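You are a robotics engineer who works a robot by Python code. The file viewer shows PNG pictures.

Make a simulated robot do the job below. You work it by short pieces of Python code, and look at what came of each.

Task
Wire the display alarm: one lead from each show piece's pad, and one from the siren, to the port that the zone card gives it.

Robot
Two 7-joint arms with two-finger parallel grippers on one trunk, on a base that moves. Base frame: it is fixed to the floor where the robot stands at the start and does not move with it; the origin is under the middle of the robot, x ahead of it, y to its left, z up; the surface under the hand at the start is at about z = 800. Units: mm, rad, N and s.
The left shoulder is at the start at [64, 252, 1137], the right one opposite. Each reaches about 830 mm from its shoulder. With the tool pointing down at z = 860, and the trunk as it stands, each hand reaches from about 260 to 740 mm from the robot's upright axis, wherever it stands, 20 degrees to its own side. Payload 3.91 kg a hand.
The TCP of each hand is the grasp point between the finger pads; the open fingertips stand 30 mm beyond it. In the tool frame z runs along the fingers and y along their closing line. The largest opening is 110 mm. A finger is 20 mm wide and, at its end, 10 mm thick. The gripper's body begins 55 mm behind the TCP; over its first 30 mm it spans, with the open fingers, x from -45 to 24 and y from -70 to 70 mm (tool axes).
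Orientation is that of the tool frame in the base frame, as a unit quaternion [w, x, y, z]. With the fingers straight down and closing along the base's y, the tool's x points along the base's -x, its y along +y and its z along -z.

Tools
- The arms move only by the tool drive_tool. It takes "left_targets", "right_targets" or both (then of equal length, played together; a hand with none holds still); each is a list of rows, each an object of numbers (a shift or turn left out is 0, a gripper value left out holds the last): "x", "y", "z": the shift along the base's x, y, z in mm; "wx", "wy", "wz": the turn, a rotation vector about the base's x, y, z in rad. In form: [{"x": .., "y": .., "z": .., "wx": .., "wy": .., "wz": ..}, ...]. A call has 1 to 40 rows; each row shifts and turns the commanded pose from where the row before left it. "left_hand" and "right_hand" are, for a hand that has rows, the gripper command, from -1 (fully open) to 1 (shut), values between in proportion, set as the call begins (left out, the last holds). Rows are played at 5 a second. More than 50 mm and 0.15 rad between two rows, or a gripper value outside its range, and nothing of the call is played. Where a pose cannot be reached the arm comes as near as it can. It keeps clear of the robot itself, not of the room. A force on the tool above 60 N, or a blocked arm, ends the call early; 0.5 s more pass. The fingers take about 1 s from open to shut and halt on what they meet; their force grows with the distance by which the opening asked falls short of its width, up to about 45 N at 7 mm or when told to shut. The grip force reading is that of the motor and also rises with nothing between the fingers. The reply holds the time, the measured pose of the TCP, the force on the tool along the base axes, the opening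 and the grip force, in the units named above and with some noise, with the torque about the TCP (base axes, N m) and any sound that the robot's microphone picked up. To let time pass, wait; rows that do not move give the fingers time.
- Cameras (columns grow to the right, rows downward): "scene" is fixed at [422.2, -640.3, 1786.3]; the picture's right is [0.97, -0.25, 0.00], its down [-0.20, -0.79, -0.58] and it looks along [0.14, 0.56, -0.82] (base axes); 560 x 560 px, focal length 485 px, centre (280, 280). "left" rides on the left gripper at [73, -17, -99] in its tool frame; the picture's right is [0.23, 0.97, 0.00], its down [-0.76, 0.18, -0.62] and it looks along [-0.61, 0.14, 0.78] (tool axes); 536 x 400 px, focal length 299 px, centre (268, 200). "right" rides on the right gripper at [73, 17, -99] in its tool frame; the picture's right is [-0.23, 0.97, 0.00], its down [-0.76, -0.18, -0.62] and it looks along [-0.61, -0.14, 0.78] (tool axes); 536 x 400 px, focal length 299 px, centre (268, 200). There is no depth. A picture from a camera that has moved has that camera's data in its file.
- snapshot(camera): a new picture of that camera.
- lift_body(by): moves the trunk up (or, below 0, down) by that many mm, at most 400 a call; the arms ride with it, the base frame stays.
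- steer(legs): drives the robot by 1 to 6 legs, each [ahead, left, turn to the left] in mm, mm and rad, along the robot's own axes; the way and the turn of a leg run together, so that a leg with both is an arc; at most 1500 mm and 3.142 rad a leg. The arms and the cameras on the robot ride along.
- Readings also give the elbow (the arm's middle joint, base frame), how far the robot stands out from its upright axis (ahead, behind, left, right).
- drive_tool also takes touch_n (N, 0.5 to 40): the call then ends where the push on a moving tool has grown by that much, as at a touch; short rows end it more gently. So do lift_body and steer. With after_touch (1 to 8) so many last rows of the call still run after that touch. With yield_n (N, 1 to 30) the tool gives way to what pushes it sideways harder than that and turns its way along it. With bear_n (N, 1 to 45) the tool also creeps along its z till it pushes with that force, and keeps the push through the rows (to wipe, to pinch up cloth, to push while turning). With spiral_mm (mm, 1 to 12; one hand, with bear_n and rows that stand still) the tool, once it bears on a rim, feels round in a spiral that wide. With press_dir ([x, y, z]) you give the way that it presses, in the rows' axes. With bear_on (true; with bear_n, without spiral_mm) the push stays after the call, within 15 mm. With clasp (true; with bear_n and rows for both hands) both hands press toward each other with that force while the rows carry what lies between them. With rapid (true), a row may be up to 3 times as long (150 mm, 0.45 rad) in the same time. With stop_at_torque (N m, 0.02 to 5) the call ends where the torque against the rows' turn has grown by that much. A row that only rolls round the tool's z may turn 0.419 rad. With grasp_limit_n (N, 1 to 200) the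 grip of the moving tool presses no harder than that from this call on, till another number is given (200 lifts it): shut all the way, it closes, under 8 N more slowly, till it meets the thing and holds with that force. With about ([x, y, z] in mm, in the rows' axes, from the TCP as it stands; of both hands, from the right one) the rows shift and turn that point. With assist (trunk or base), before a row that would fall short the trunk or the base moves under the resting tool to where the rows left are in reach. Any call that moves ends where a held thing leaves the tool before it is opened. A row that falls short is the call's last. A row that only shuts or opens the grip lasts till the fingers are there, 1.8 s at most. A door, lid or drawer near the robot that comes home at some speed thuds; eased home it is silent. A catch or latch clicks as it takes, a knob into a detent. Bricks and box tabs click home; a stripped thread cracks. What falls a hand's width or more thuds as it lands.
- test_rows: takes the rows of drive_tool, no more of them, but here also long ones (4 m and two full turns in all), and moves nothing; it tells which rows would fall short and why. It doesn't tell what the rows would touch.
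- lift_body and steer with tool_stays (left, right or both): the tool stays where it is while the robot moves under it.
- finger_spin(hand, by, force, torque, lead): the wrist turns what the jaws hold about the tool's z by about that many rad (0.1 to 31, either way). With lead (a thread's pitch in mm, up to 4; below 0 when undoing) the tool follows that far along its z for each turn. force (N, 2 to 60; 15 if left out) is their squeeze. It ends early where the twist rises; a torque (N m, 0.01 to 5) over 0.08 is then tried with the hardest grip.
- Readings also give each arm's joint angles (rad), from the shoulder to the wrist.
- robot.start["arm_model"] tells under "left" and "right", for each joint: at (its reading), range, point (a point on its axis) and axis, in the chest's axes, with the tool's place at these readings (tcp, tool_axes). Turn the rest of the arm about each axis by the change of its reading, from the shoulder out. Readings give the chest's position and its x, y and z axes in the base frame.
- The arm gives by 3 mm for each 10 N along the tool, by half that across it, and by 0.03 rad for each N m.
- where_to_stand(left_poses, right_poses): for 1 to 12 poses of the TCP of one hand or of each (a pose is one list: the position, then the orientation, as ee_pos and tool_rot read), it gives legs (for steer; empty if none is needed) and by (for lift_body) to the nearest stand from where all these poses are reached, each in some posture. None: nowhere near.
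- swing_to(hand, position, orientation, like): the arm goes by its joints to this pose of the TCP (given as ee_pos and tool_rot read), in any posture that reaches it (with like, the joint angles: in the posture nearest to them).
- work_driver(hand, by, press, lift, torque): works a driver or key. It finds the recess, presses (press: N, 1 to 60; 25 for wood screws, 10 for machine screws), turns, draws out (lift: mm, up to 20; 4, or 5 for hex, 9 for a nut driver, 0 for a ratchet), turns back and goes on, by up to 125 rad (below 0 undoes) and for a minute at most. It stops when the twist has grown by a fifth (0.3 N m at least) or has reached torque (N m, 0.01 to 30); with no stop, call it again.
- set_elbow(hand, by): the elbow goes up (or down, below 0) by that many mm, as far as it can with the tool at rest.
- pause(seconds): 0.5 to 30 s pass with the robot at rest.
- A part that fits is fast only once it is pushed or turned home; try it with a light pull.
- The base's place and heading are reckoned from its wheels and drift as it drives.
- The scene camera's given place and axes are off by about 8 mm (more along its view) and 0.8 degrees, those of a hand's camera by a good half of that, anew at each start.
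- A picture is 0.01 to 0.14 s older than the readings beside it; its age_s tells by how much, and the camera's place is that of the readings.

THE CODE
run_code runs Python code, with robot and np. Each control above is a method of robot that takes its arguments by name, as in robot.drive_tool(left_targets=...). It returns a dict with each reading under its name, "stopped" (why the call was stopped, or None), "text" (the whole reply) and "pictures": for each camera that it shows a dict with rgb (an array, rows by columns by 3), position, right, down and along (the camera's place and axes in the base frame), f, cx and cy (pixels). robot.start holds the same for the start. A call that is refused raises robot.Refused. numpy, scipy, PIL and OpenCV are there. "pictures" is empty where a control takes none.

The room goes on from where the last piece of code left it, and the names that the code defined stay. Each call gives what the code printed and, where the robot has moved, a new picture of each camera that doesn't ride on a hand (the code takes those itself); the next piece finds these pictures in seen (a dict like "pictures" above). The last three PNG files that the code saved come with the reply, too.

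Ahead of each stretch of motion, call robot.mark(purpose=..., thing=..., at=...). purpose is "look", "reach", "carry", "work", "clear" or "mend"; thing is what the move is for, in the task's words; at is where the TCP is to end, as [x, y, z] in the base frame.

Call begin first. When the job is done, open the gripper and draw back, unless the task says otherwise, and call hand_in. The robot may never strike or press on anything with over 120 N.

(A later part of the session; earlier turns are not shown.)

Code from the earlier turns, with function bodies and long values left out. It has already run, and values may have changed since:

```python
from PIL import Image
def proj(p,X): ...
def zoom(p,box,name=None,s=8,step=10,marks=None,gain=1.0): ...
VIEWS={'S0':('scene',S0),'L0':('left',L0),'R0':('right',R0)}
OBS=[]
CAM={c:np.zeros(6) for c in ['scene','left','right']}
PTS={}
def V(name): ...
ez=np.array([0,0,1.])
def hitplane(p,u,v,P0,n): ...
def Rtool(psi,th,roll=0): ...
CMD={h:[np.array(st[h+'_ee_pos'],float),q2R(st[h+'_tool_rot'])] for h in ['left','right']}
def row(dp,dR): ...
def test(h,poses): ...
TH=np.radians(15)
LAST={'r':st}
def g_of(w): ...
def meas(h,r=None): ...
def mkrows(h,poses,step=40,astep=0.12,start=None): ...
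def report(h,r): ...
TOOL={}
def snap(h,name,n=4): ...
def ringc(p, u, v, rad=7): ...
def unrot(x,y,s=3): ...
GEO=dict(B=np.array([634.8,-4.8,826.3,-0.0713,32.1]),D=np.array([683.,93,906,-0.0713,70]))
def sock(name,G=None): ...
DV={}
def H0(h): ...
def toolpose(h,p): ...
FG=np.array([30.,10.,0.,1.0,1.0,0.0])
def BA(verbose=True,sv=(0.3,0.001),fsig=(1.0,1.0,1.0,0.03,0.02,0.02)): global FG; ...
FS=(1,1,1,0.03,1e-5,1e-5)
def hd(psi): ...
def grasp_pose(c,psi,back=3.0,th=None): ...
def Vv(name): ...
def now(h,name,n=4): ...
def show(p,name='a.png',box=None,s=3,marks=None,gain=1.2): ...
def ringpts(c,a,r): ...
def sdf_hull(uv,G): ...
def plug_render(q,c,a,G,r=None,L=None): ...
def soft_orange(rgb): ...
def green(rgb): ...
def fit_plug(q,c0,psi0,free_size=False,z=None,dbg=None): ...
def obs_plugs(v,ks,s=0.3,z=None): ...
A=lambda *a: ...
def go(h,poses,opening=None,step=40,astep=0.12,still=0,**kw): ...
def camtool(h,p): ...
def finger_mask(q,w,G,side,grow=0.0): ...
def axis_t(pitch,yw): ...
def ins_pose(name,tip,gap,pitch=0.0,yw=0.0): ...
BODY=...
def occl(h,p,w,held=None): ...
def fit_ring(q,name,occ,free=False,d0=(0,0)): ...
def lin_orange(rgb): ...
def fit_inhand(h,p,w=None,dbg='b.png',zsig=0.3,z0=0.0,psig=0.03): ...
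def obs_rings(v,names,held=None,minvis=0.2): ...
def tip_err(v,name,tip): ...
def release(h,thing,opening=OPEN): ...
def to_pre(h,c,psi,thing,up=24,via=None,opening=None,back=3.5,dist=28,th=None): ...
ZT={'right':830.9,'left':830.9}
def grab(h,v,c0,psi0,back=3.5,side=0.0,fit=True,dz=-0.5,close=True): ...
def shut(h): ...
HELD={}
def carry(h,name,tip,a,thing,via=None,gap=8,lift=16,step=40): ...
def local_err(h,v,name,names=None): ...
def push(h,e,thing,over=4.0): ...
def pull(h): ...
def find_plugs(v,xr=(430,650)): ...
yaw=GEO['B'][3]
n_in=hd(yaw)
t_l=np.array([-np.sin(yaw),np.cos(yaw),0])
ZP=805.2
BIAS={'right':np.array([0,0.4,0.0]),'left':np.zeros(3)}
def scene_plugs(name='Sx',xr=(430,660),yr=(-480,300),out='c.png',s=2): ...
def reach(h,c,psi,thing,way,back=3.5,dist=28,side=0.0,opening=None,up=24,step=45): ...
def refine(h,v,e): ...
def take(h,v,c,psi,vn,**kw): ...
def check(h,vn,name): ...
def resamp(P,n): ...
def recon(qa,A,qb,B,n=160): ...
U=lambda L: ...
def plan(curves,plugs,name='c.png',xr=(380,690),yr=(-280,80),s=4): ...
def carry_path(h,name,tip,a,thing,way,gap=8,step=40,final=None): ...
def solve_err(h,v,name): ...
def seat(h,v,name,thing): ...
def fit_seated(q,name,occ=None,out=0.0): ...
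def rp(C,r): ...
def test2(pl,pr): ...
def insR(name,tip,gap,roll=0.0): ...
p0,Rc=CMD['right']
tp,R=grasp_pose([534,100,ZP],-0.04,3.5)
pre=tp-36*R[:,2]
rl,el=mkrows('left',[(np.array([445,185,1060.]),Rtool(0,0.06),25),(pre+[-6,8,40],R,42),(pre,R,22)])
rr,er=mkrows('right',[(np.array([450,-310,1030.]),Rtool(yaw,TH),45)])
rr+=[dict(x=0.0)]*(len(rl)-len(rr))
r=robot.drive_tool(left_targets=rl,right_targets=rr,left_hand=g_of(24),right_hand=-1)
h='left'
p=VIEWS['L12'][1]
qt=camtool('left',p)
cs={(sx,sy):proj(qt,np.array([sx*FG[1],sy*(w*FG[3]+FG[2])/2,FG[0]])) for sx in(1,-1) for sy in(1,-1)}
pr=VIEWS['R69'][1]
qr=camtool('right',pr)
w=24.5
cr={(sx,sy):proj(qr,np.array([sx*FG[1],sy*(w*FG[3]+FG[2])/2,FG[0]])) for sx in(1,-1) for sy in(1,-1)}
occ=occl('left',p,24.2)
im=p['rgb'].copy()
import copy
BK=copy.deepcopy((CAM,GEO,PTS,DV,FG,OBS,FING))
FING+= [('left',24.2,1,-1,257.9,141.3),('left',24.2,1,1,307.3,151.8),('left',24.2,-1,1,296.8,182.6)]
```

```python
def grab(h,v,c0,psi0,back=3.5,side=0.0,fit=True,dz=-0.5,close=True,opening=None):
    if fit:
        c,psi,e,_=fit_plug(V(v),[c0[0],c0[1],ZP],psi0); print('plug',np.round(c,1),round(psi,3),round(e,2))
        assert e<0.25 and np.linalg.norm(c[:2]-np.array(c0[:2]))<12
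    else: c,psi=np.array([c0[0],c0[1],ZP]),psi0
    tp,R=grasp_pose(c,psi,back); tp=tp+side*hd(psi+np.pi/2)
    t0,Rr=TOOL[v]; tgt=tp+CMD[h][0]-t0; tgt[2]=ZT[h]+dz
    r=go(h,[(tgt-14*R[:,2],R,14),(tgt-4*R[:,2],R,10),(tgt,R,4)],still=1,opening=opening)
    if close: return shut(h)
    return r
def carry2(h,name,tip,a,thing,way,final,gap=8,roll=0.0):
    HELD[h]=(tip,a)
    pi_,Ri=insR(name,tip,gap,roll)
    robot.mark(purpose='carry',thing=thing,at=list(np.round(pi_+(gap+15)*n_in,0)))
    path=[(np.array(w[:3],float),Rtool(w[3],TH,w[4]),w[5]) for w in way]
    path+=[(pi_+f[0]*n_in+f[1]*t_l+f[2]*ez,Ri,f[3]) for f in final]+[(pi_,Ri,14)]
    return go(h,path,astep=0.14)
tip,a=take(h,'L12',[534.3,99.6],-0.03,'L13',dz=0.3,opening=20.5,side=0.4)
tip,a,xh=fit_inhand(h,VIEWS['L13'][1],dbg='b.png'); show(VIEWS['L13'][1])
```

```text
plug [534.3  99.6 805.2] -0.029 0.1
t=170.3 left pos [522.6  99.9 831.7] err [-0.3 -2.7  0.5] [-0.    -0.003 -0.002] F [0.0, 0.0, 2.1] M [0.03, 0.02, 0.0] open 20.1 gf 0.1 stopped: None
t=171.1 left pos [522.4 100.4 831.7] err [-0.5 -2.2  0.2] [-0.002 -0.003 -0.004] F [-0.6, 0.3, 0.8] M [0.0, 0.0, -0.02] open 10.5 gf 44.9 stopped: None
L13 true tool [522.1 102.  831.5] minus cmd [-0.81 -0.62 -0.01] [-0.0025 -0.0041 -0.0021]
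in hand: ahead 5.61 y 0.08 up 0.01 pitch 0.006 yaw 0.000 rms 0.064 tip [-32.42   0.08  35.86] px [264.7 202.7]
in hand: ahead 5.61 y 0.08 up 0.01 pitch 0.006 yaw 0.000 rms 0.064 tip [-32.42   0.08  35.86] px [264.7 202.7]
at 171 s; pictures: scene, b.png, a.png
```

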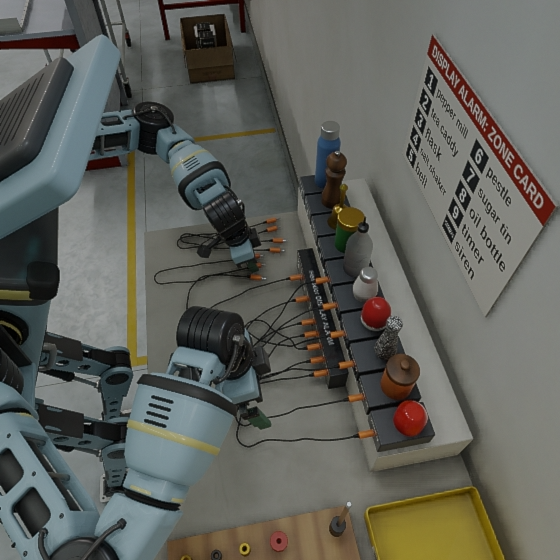

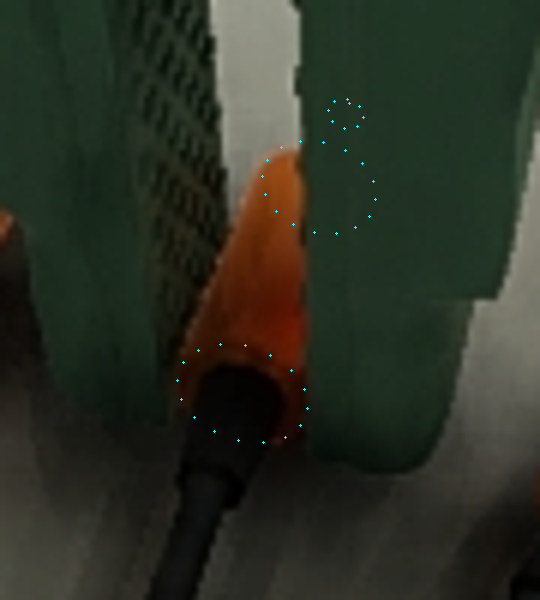

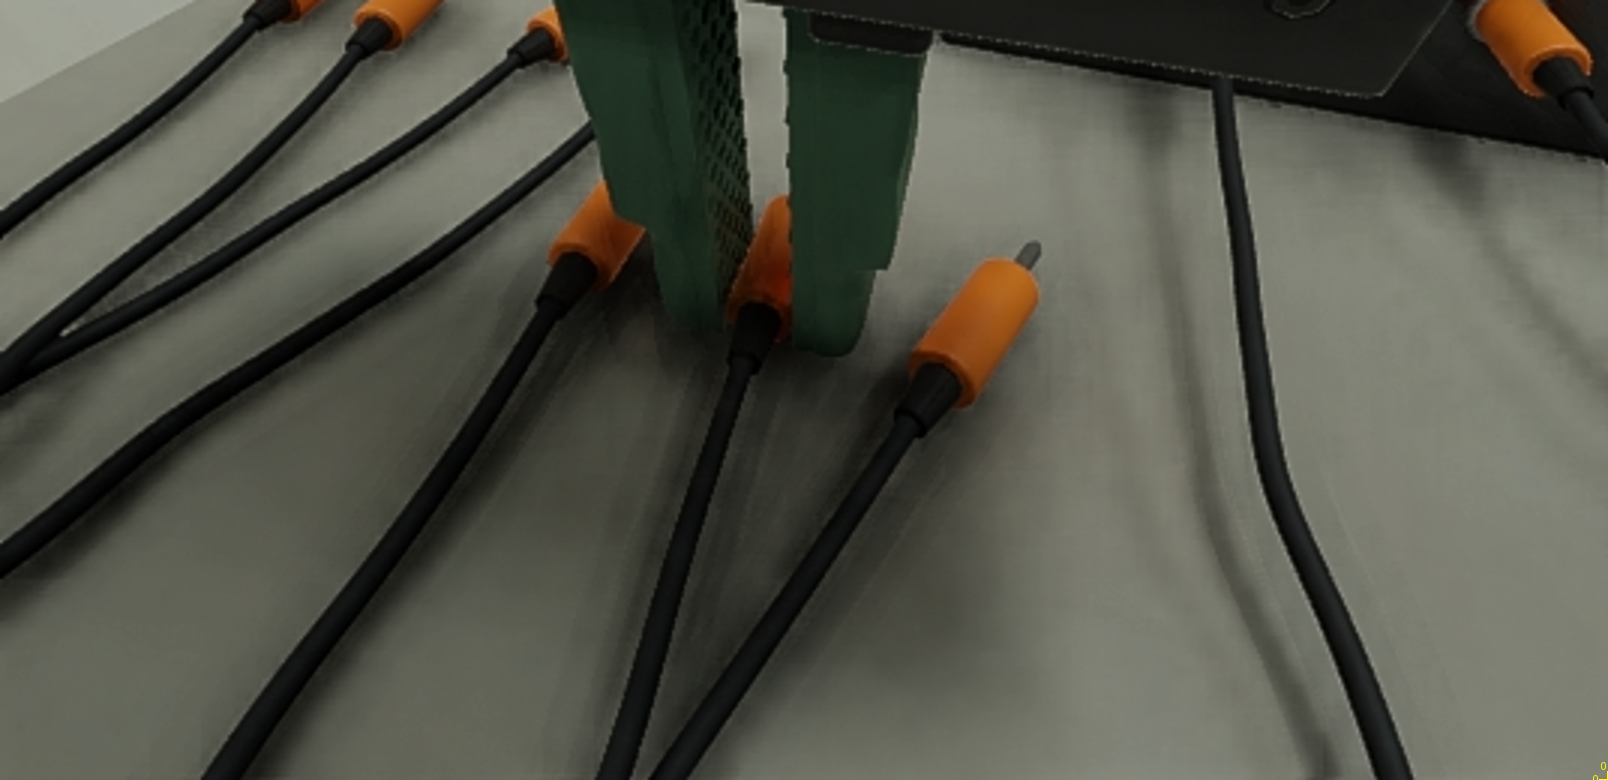

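```python
BIAS['left']=np.array([0.5,0,-0.2])
r=carry2(h,'B5',tip,a,'lead for the bell',way=[(524,98,858,-0.04,0,26),(540,50,882,-0.08,-0.1,35),(556,-35,882,yaw,-0.26,35)],final=[(-10,0,22,26),(-7,0,2,12)],roll=-0.26)
e=check(h,'L14','B5')
res=scene_plugs(out='c.png')
```

```text
t=174.0 left pos [575.6 -62.9 857.7] err [-0.2  0.3  0.7] [-0.     0.     0.002] F [-0.6, 0.0, 0.7] M [0.0, 0.02, -0.02] open 10.5 gf 44.7 stopped: None
L14 true tool [575.1 -63.8 858. ] minus cmd [-0.62 -0.57  1.  ] [-0.001  -0.0019  0.0008]
in hand: ahead 5.49 y 0.06 up -0.01 pitch -0.002 yaw 0.000 rms 0.039 tip [-32.37   0.07  35.61] px [264.7 202.9]
rings {'B2': ([-0.4, 1.24], 0.16), 'B3': ([-0.17, 1.07], 0.43)}
gap, left, up: [8.52 0.38 0.02]
scene: [(616, -88, 0.02, 49), (613, -121, -0.04, 53), (610, -154, -0.05, 55), (608, -187, -0.02, 54), (607, -220, 0.01, 66), (658, -370, -0.07, 92)]
at 174 s; pictures: scene, a.png, c.png
```

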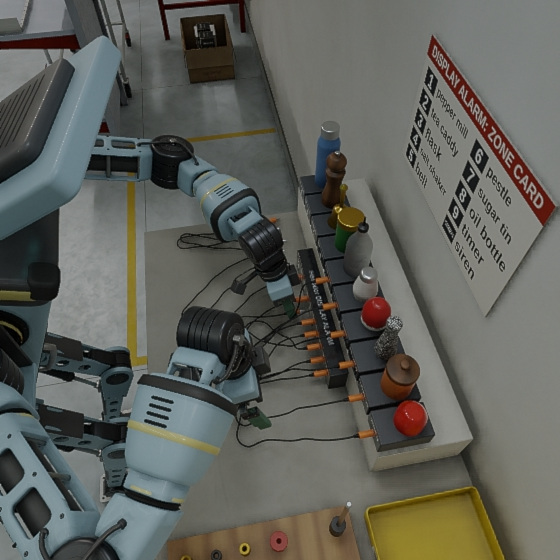

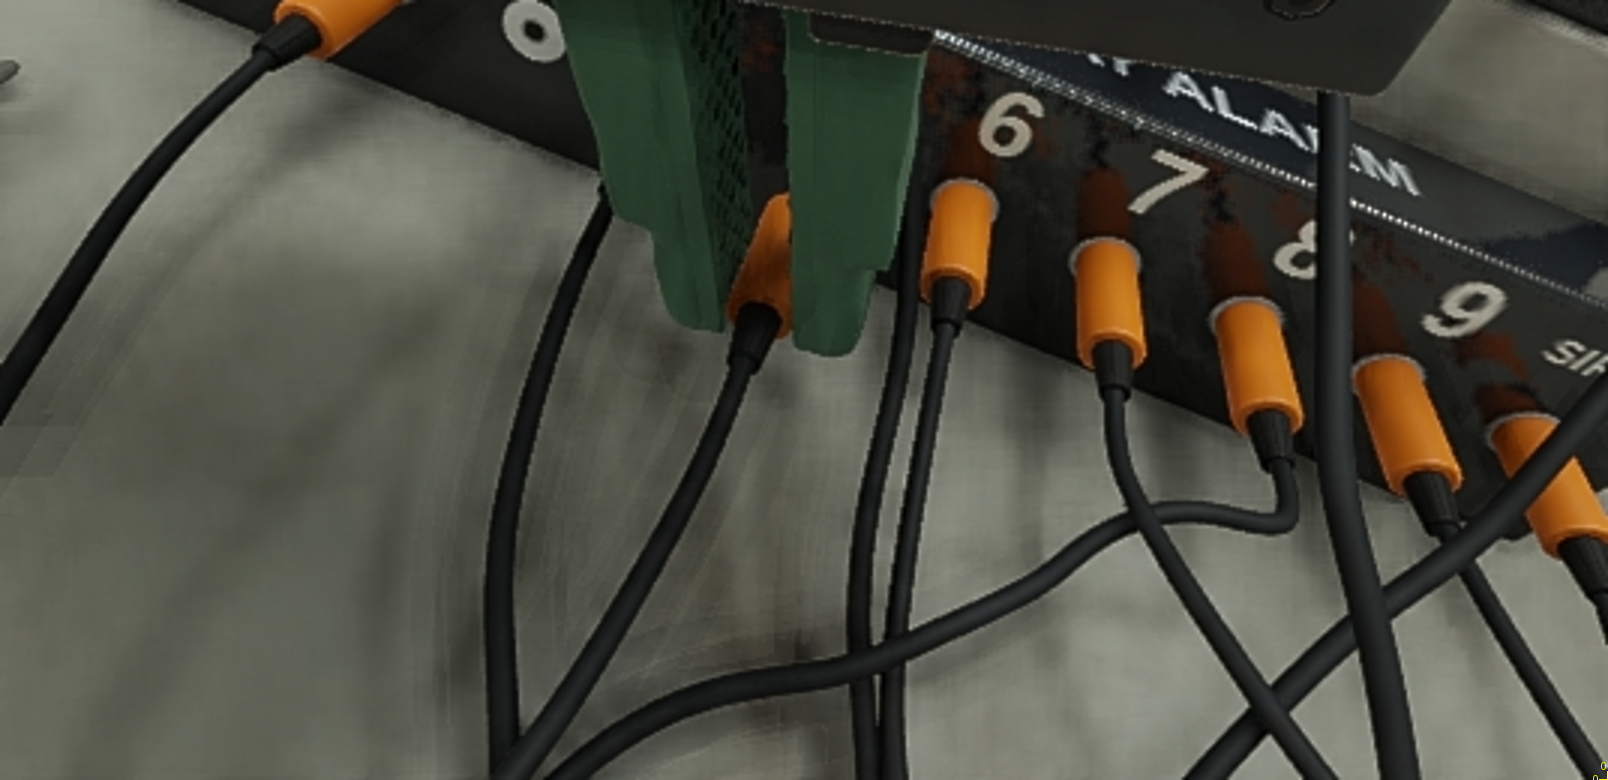

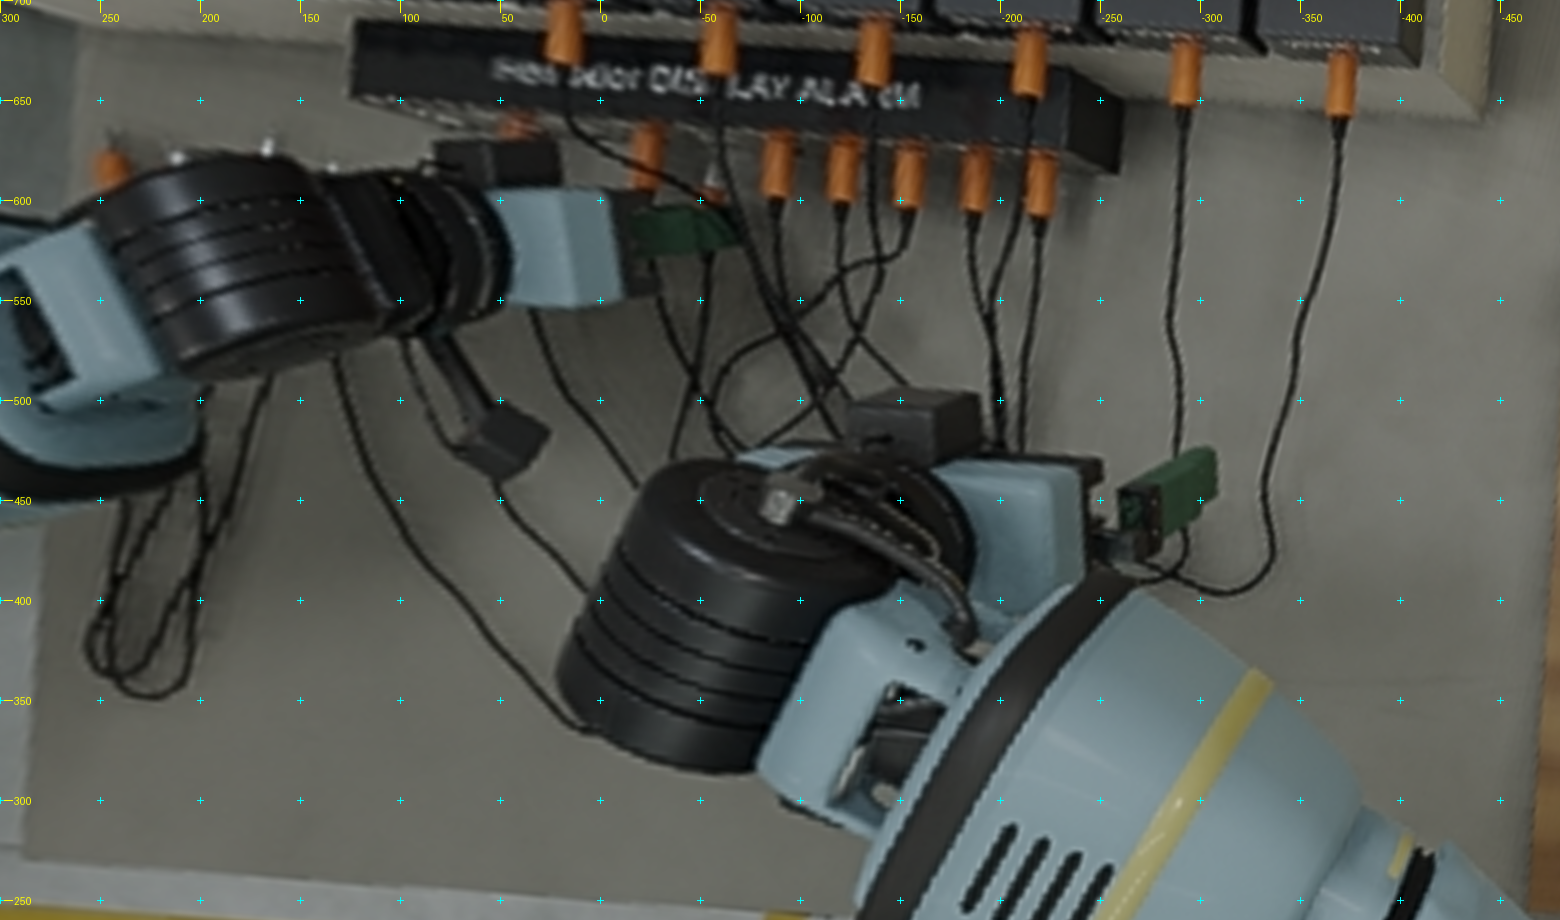

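```python
pr=now('right','R73',6); q=V('R73')
u,v=proj(q,sock('B5')); print(u,v)
show(pr,name='b.png')
box=(max(0,int(u)-70),max(0,int(v)-70),min(536,int(u)+70),min(400,int(v)+70))
show(pr,name='a.png',box=box,s=9,marks=[(u,v)],gain=1.6)
qs=V('Sx'); us,vs=proj(qs,sock('B5')); zoom(qs,(int(us)-50,int(vs)-45,int(us)+40,int(vs)+35),'c.png',s=14,gain=1.6,marks=[(us,vs)])
```

```text
R73 true tool [ 450.3 -309.3 1030.9] minus cmd [0.26 0.67 0.87] [-0.0036  0.003   0.0065]
502.4283778430761 98.23682494228191
at 174 s; pictures: b.png, a.png, c.png
```

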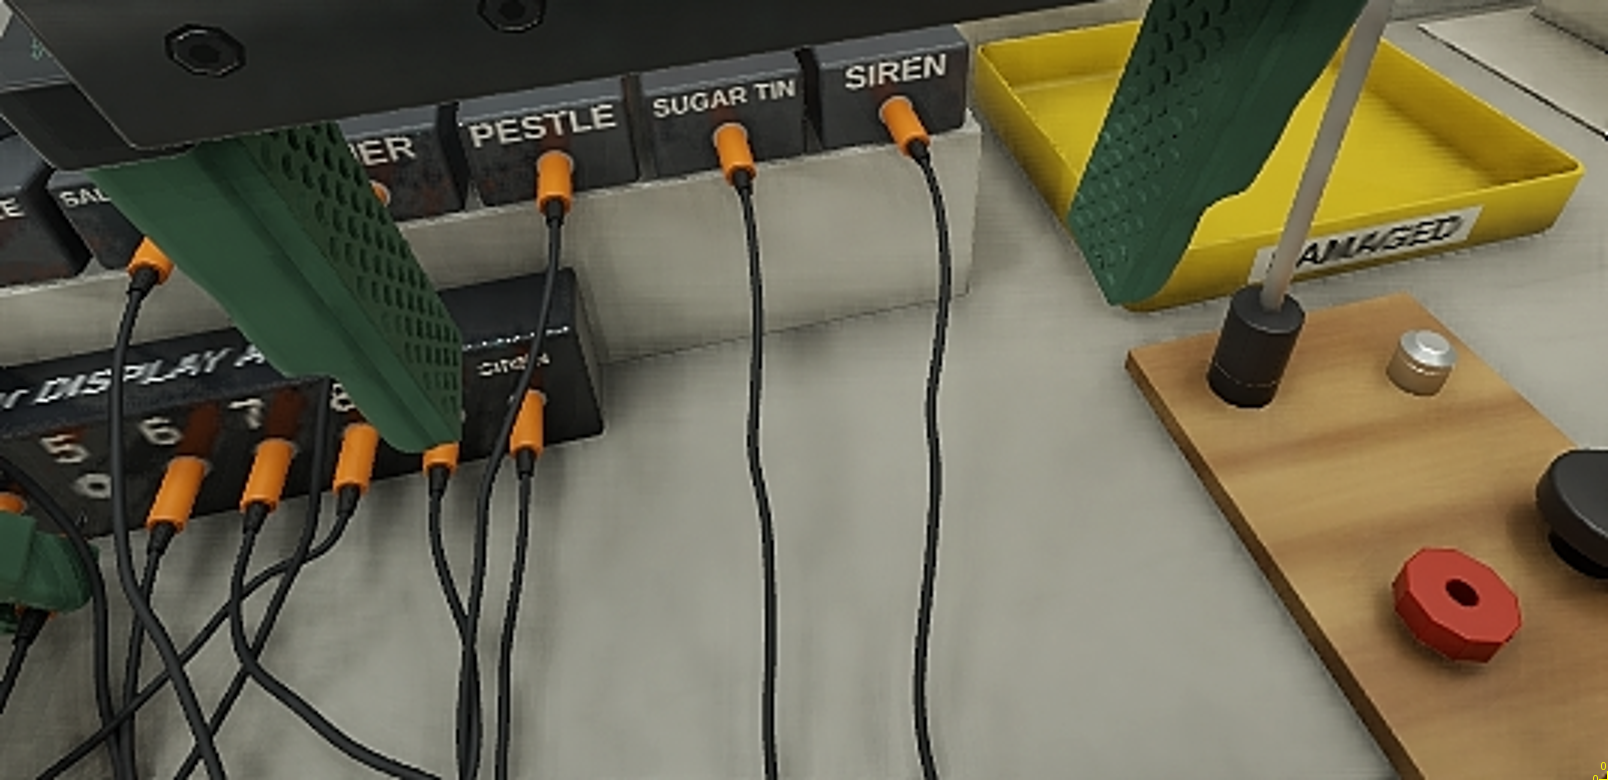

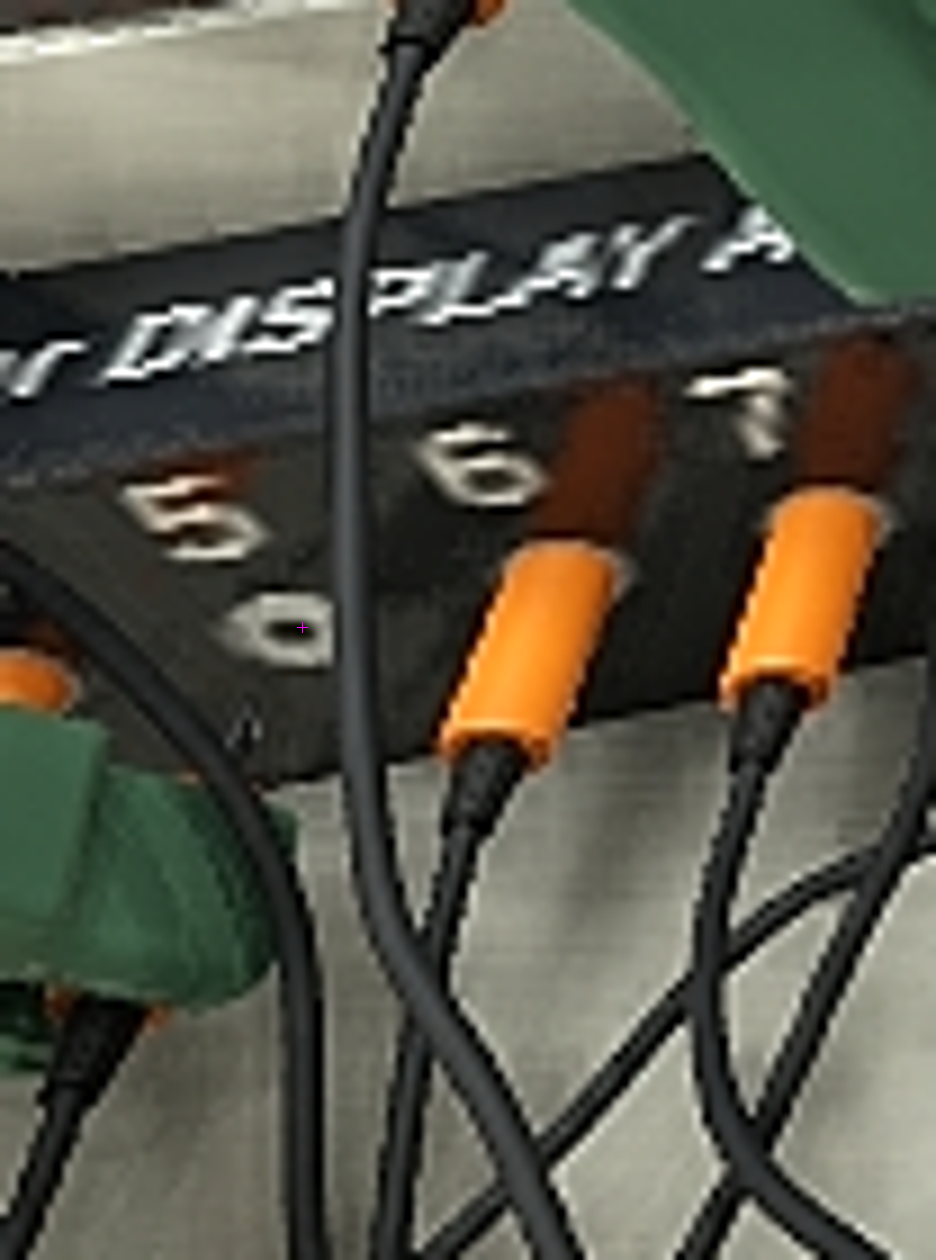

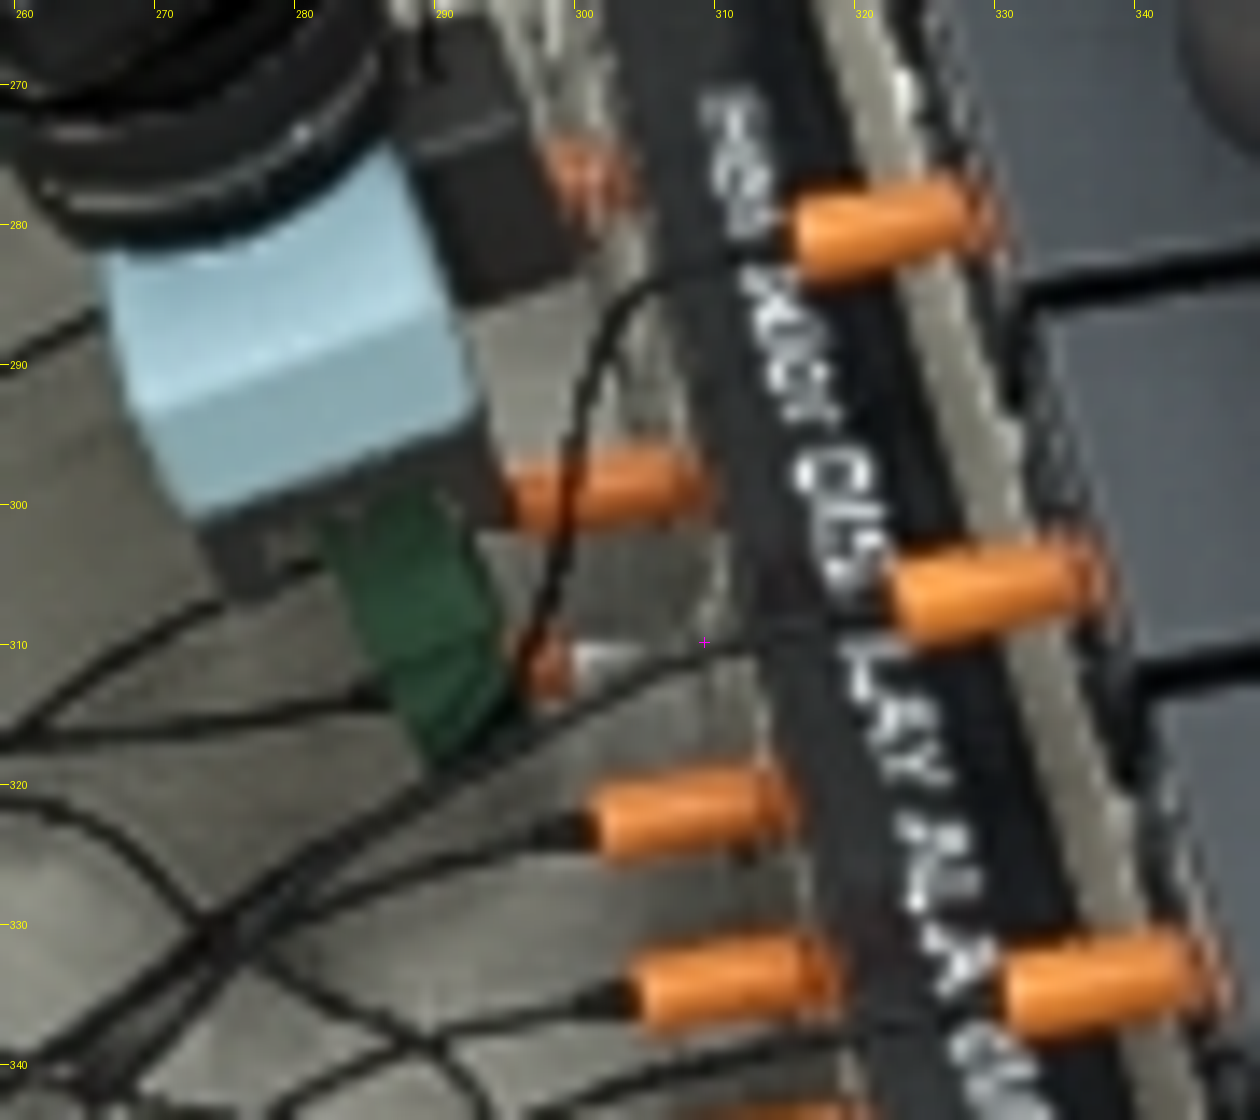

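```python
def ray(q,u,v):
    d=q['along']+(u-q['cx'])/q['f']*q['right']+(v-q['cy'])/q['f']*q['down']; return d/np.linalg.norm(d)
def tri_curve(qa,pa,qb,pb):
    pb=np.array(pb,float); t=np.linspace(0,len(pb)-1,400); B=np.stack([np.interp(t,np.arange(len(pb)),pb[:,i]) for i in (0,1)],1)
    out=[]
    for u,v in pa:
        da=ray(qa,u,v); best=None
        for ub,vb in B:
            db=ray(qb,ub,vb); A=np.stack([da,-db],1); s,*_=np.linalg.lstsq(A,qb['position']-qa['position'],rcond=None)
            P1=qa['position']+s[0]*da; P2=qb['position']+s[1]*db; d=np.linalg.norm(P1-P2)
            if best is None or d<best[0]: best=(d,(P1+P2)/2)
        out.append(best); print(np.round(best[1],0),round(best[0],1))
    return out
pa=[(536-X/9,168-Y/9) for X,Y in [(0,555),(100,635),(200,750),(270,860),(300,960),(303,1100),(305,1250)]]
pb=[(312,282.5),(306,284),(302,289),(300,297),(298.5,305),(296.5,311),(293,317),(288,322),(280,327),(273,332)]
o=tri_curve(q,pa,qs,pb)
t,R=TOOL['L14']
print('tool frame:'); 
for d,P in o: print(np.round(R.T@(P-t),0))
for n in ['B6','B7','B8']: print(n,fit_seated(V('L14'),n,None))
e=solve_err(h,'L14','B5')
```

```text
[598. -74. 880.] 0.1
[594. -79. 868.] 0.0
[589. -83. 853.] 0.0
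[581. -87. 840.] 0.0
[574. -88. 831.] 0.1
[573. -77. 807.] 0.0
[566. -71. 789.] 0.0
tool frame:
[-28. -14. -12.]
[-21. -16.  -1.]
[-12. -16.  13.]
[ -1. -17.  24.]
[  8. -16.  31.]
[15.  0. 50.]
[27. 10. 64.]
B6 (array([0.01453099, 2.12470376]), np.float64(0.1181478856764273))
B7 (array([0.11834207, 2.43590611]), np.float64(0.12856151484061606))
B8 (array([-0.01401933,  1.66721254]), np.float64(0.12244838644849912))
solved gap, left, up: [ 8.61  0.36 -0.08]
at 174 s; pictures: none, as the robot has not moved
```

```python
ok=seat(h,'L14','B5','lead for the bell'); print(ok)
p=now(h,'L15'); show(p)
pr=now('right','R74',6); show(pr,name='b.png',box=(396,20,536,200),s=7,gain=1.5)
res=scene_plugs(out='c.png')
```

```text
solved gap, left, up: [ 8.61  0.36 -0.08]
t=176.4 left pos [599.7 -65.7 856.8] err [-4.1 -0.9  0.3] [0.004 0.008 0.001] F [-8.1, 3.0, 1.1] M [0.07, 0.15, -0.01] open 10.5 gf 44.7 stopped: None
   >> ['heard: snap']
depth 15.1 True
t=177.0 left pos [599.5 -65.6 856.4] err [ 0.6 -1.1 -0.1] [-0.    -0.002  0.   ] F [1.9, -1.7, -0.8] M [-0.02, -0.06, -0.05] open 10.5 gf 45.2 stopped: None
gave 0.21 pull 2.0
True
L15 true tool [599.1 -64.6 856. ] minus cmd [ 0.24 -0.1  -0.43] [ 0.0004 -0.0029  0.001 ]
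R74 true tool [ 450.4 -309.6 1030.8] minus cmd [0.45 0.37 0.75] [-0.0033  0.0031  0.0063]
scene: [(615, -88, 0.03, 42), (613, -120, -0.03, 54), (610, -154, -0.05, 55), (608, -187, -0.02, 54), (607, -220, 0.02, 69), (658, -371, -0.06, 91)]
at 177 s; pictures: scene, a.png, b.png, c.png
```

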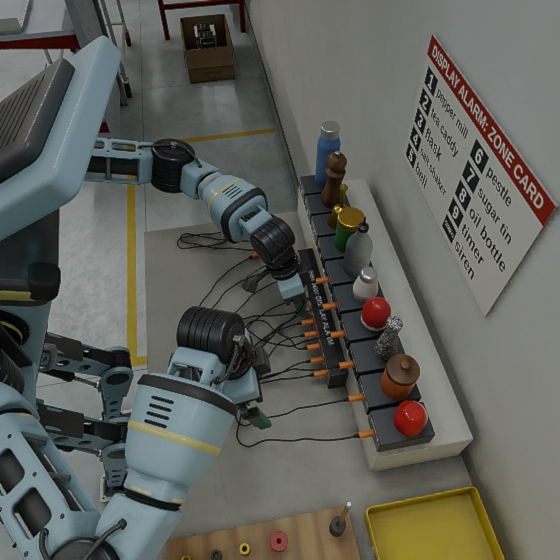

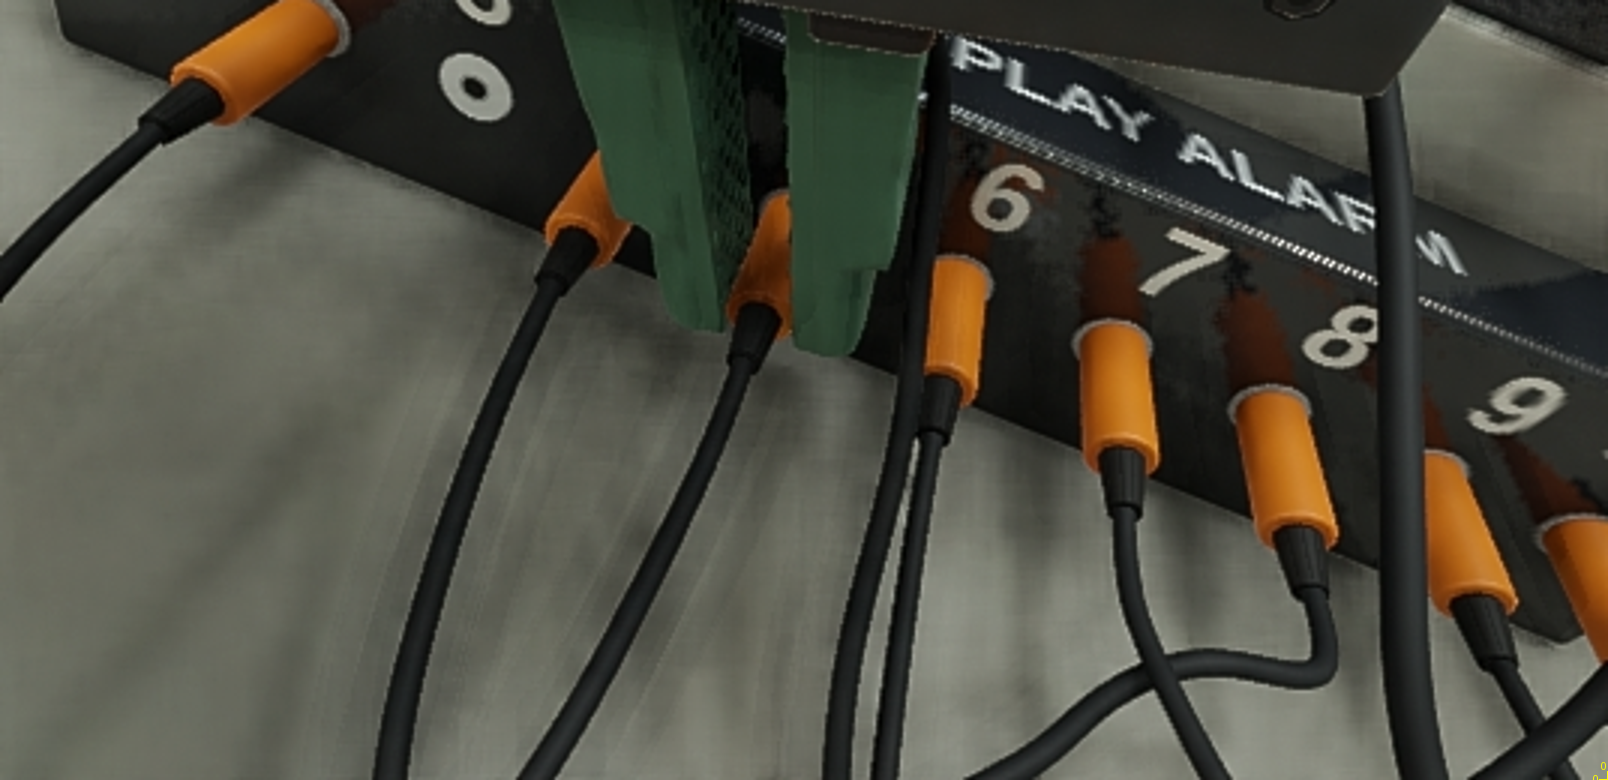

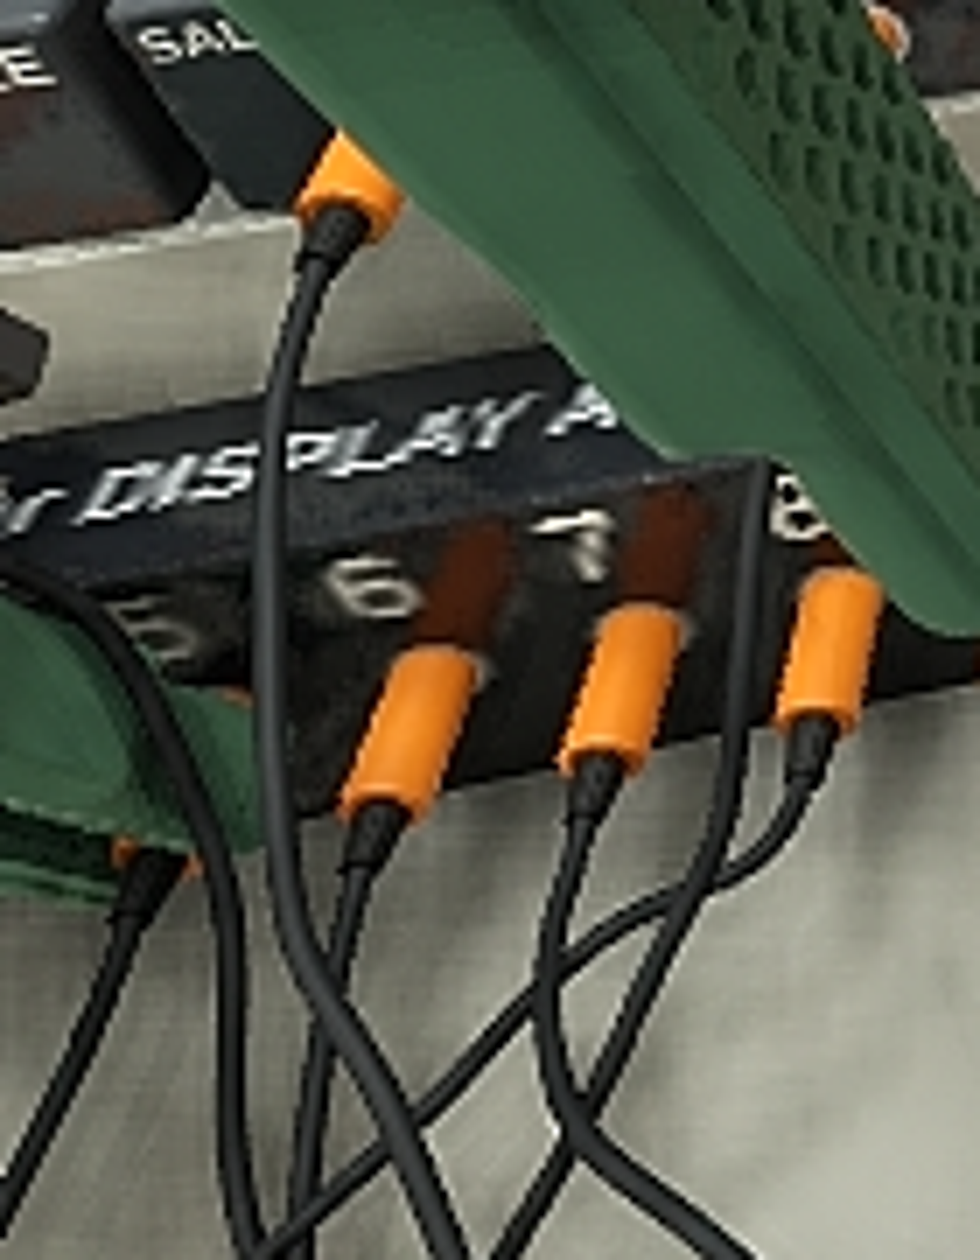

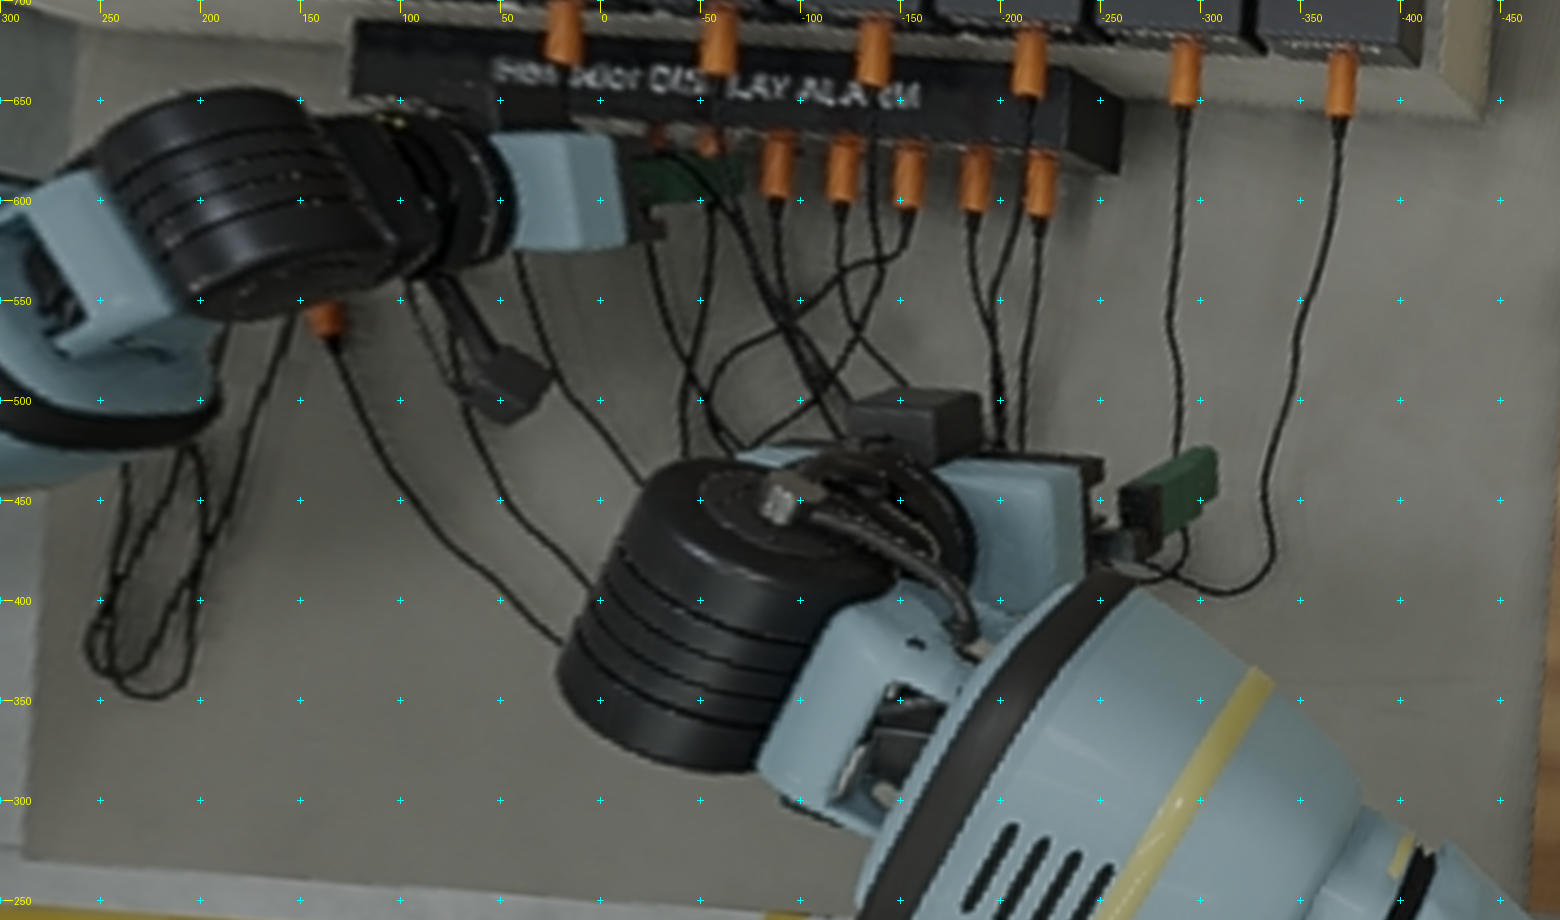

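```python
release(h,'lead for the bell',opening=20)
p0,Rc=CMD[h]
tp,R=grasp_pose([540,72,ZP],0.0,3.5); pre=tp-42*R[:,2]
robot.mark(purpose='reach',thing='lead for the tea caddy',at=list(np.round(tp,0)))
r=go(h,[(p0-28*Rc[:,2]-6*n_in,Rc,29),(np.array([562,-18,896.]),Rtool(yaw,TH,-0.16),42),(pre+[3,-14,14],R,42),(pre,R,22)],astep=0.145)
p=now(h,'L16'); show(p); find_plugs('L16')
res=scene_plugs(out='c.png')
```

```text
t=177.8 left pos [598.3 -65.5 856.8] err [-0.6 -1.   0.3] [-0.    -0.002  0.002] F [0.5, 0.8, -0.1] M [0.0, 0.01, -0.02] open 20.5 gf 0.0 stopped: None
t=179.9 left pos [518.3  71.9 872.9] err [-0.3 -0.1  1.1] [-0.004 -0.005 -0.001] F [-0.4, 0.5, 1.0] M [0.01, 0.0, 0.0] open 20.5 gf 0.0 stopped: None
L16 true tool [518.6  72.2 871.7] minus cmd [ 0.01  0.21 -0.17] [-0.005  -0.0041 -0.    ]
  [608.9 243.4 805.2] 0.09 rms 0.12 325
  [603.5 213.4 805.2] 0.09 rms 0.13 320
  [609.9 169.5 805.2] -0.29 rms 0.12 338
  [591.2 139.9 805.2] 0.39 rms 0.35 103
  [545.2 138.1 805.2] 0.27 rms 0.16 541
  [570.   77.3 805.2] 0.01 rms 0.12 425
scene: [(605, 216, 0.14, 30), (609, 172, -0.37, 29), (595, 143, -0.26, 27), (571, 79, -0.01, 27), (624, 43, -0.03, 41), (621, -22, 0.13, 37), (617, -54, 0.09, 41), (616, -88, 0.01, 48), (614, -120, -0.0, 53), (610, -154, -0.02, 57), (608, -187, -0.0, 55), (607, -220, 0.01, 68), (658, -370, -0.06, 93)]
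at 180 s; pictures: scene, a.png, c.png
```

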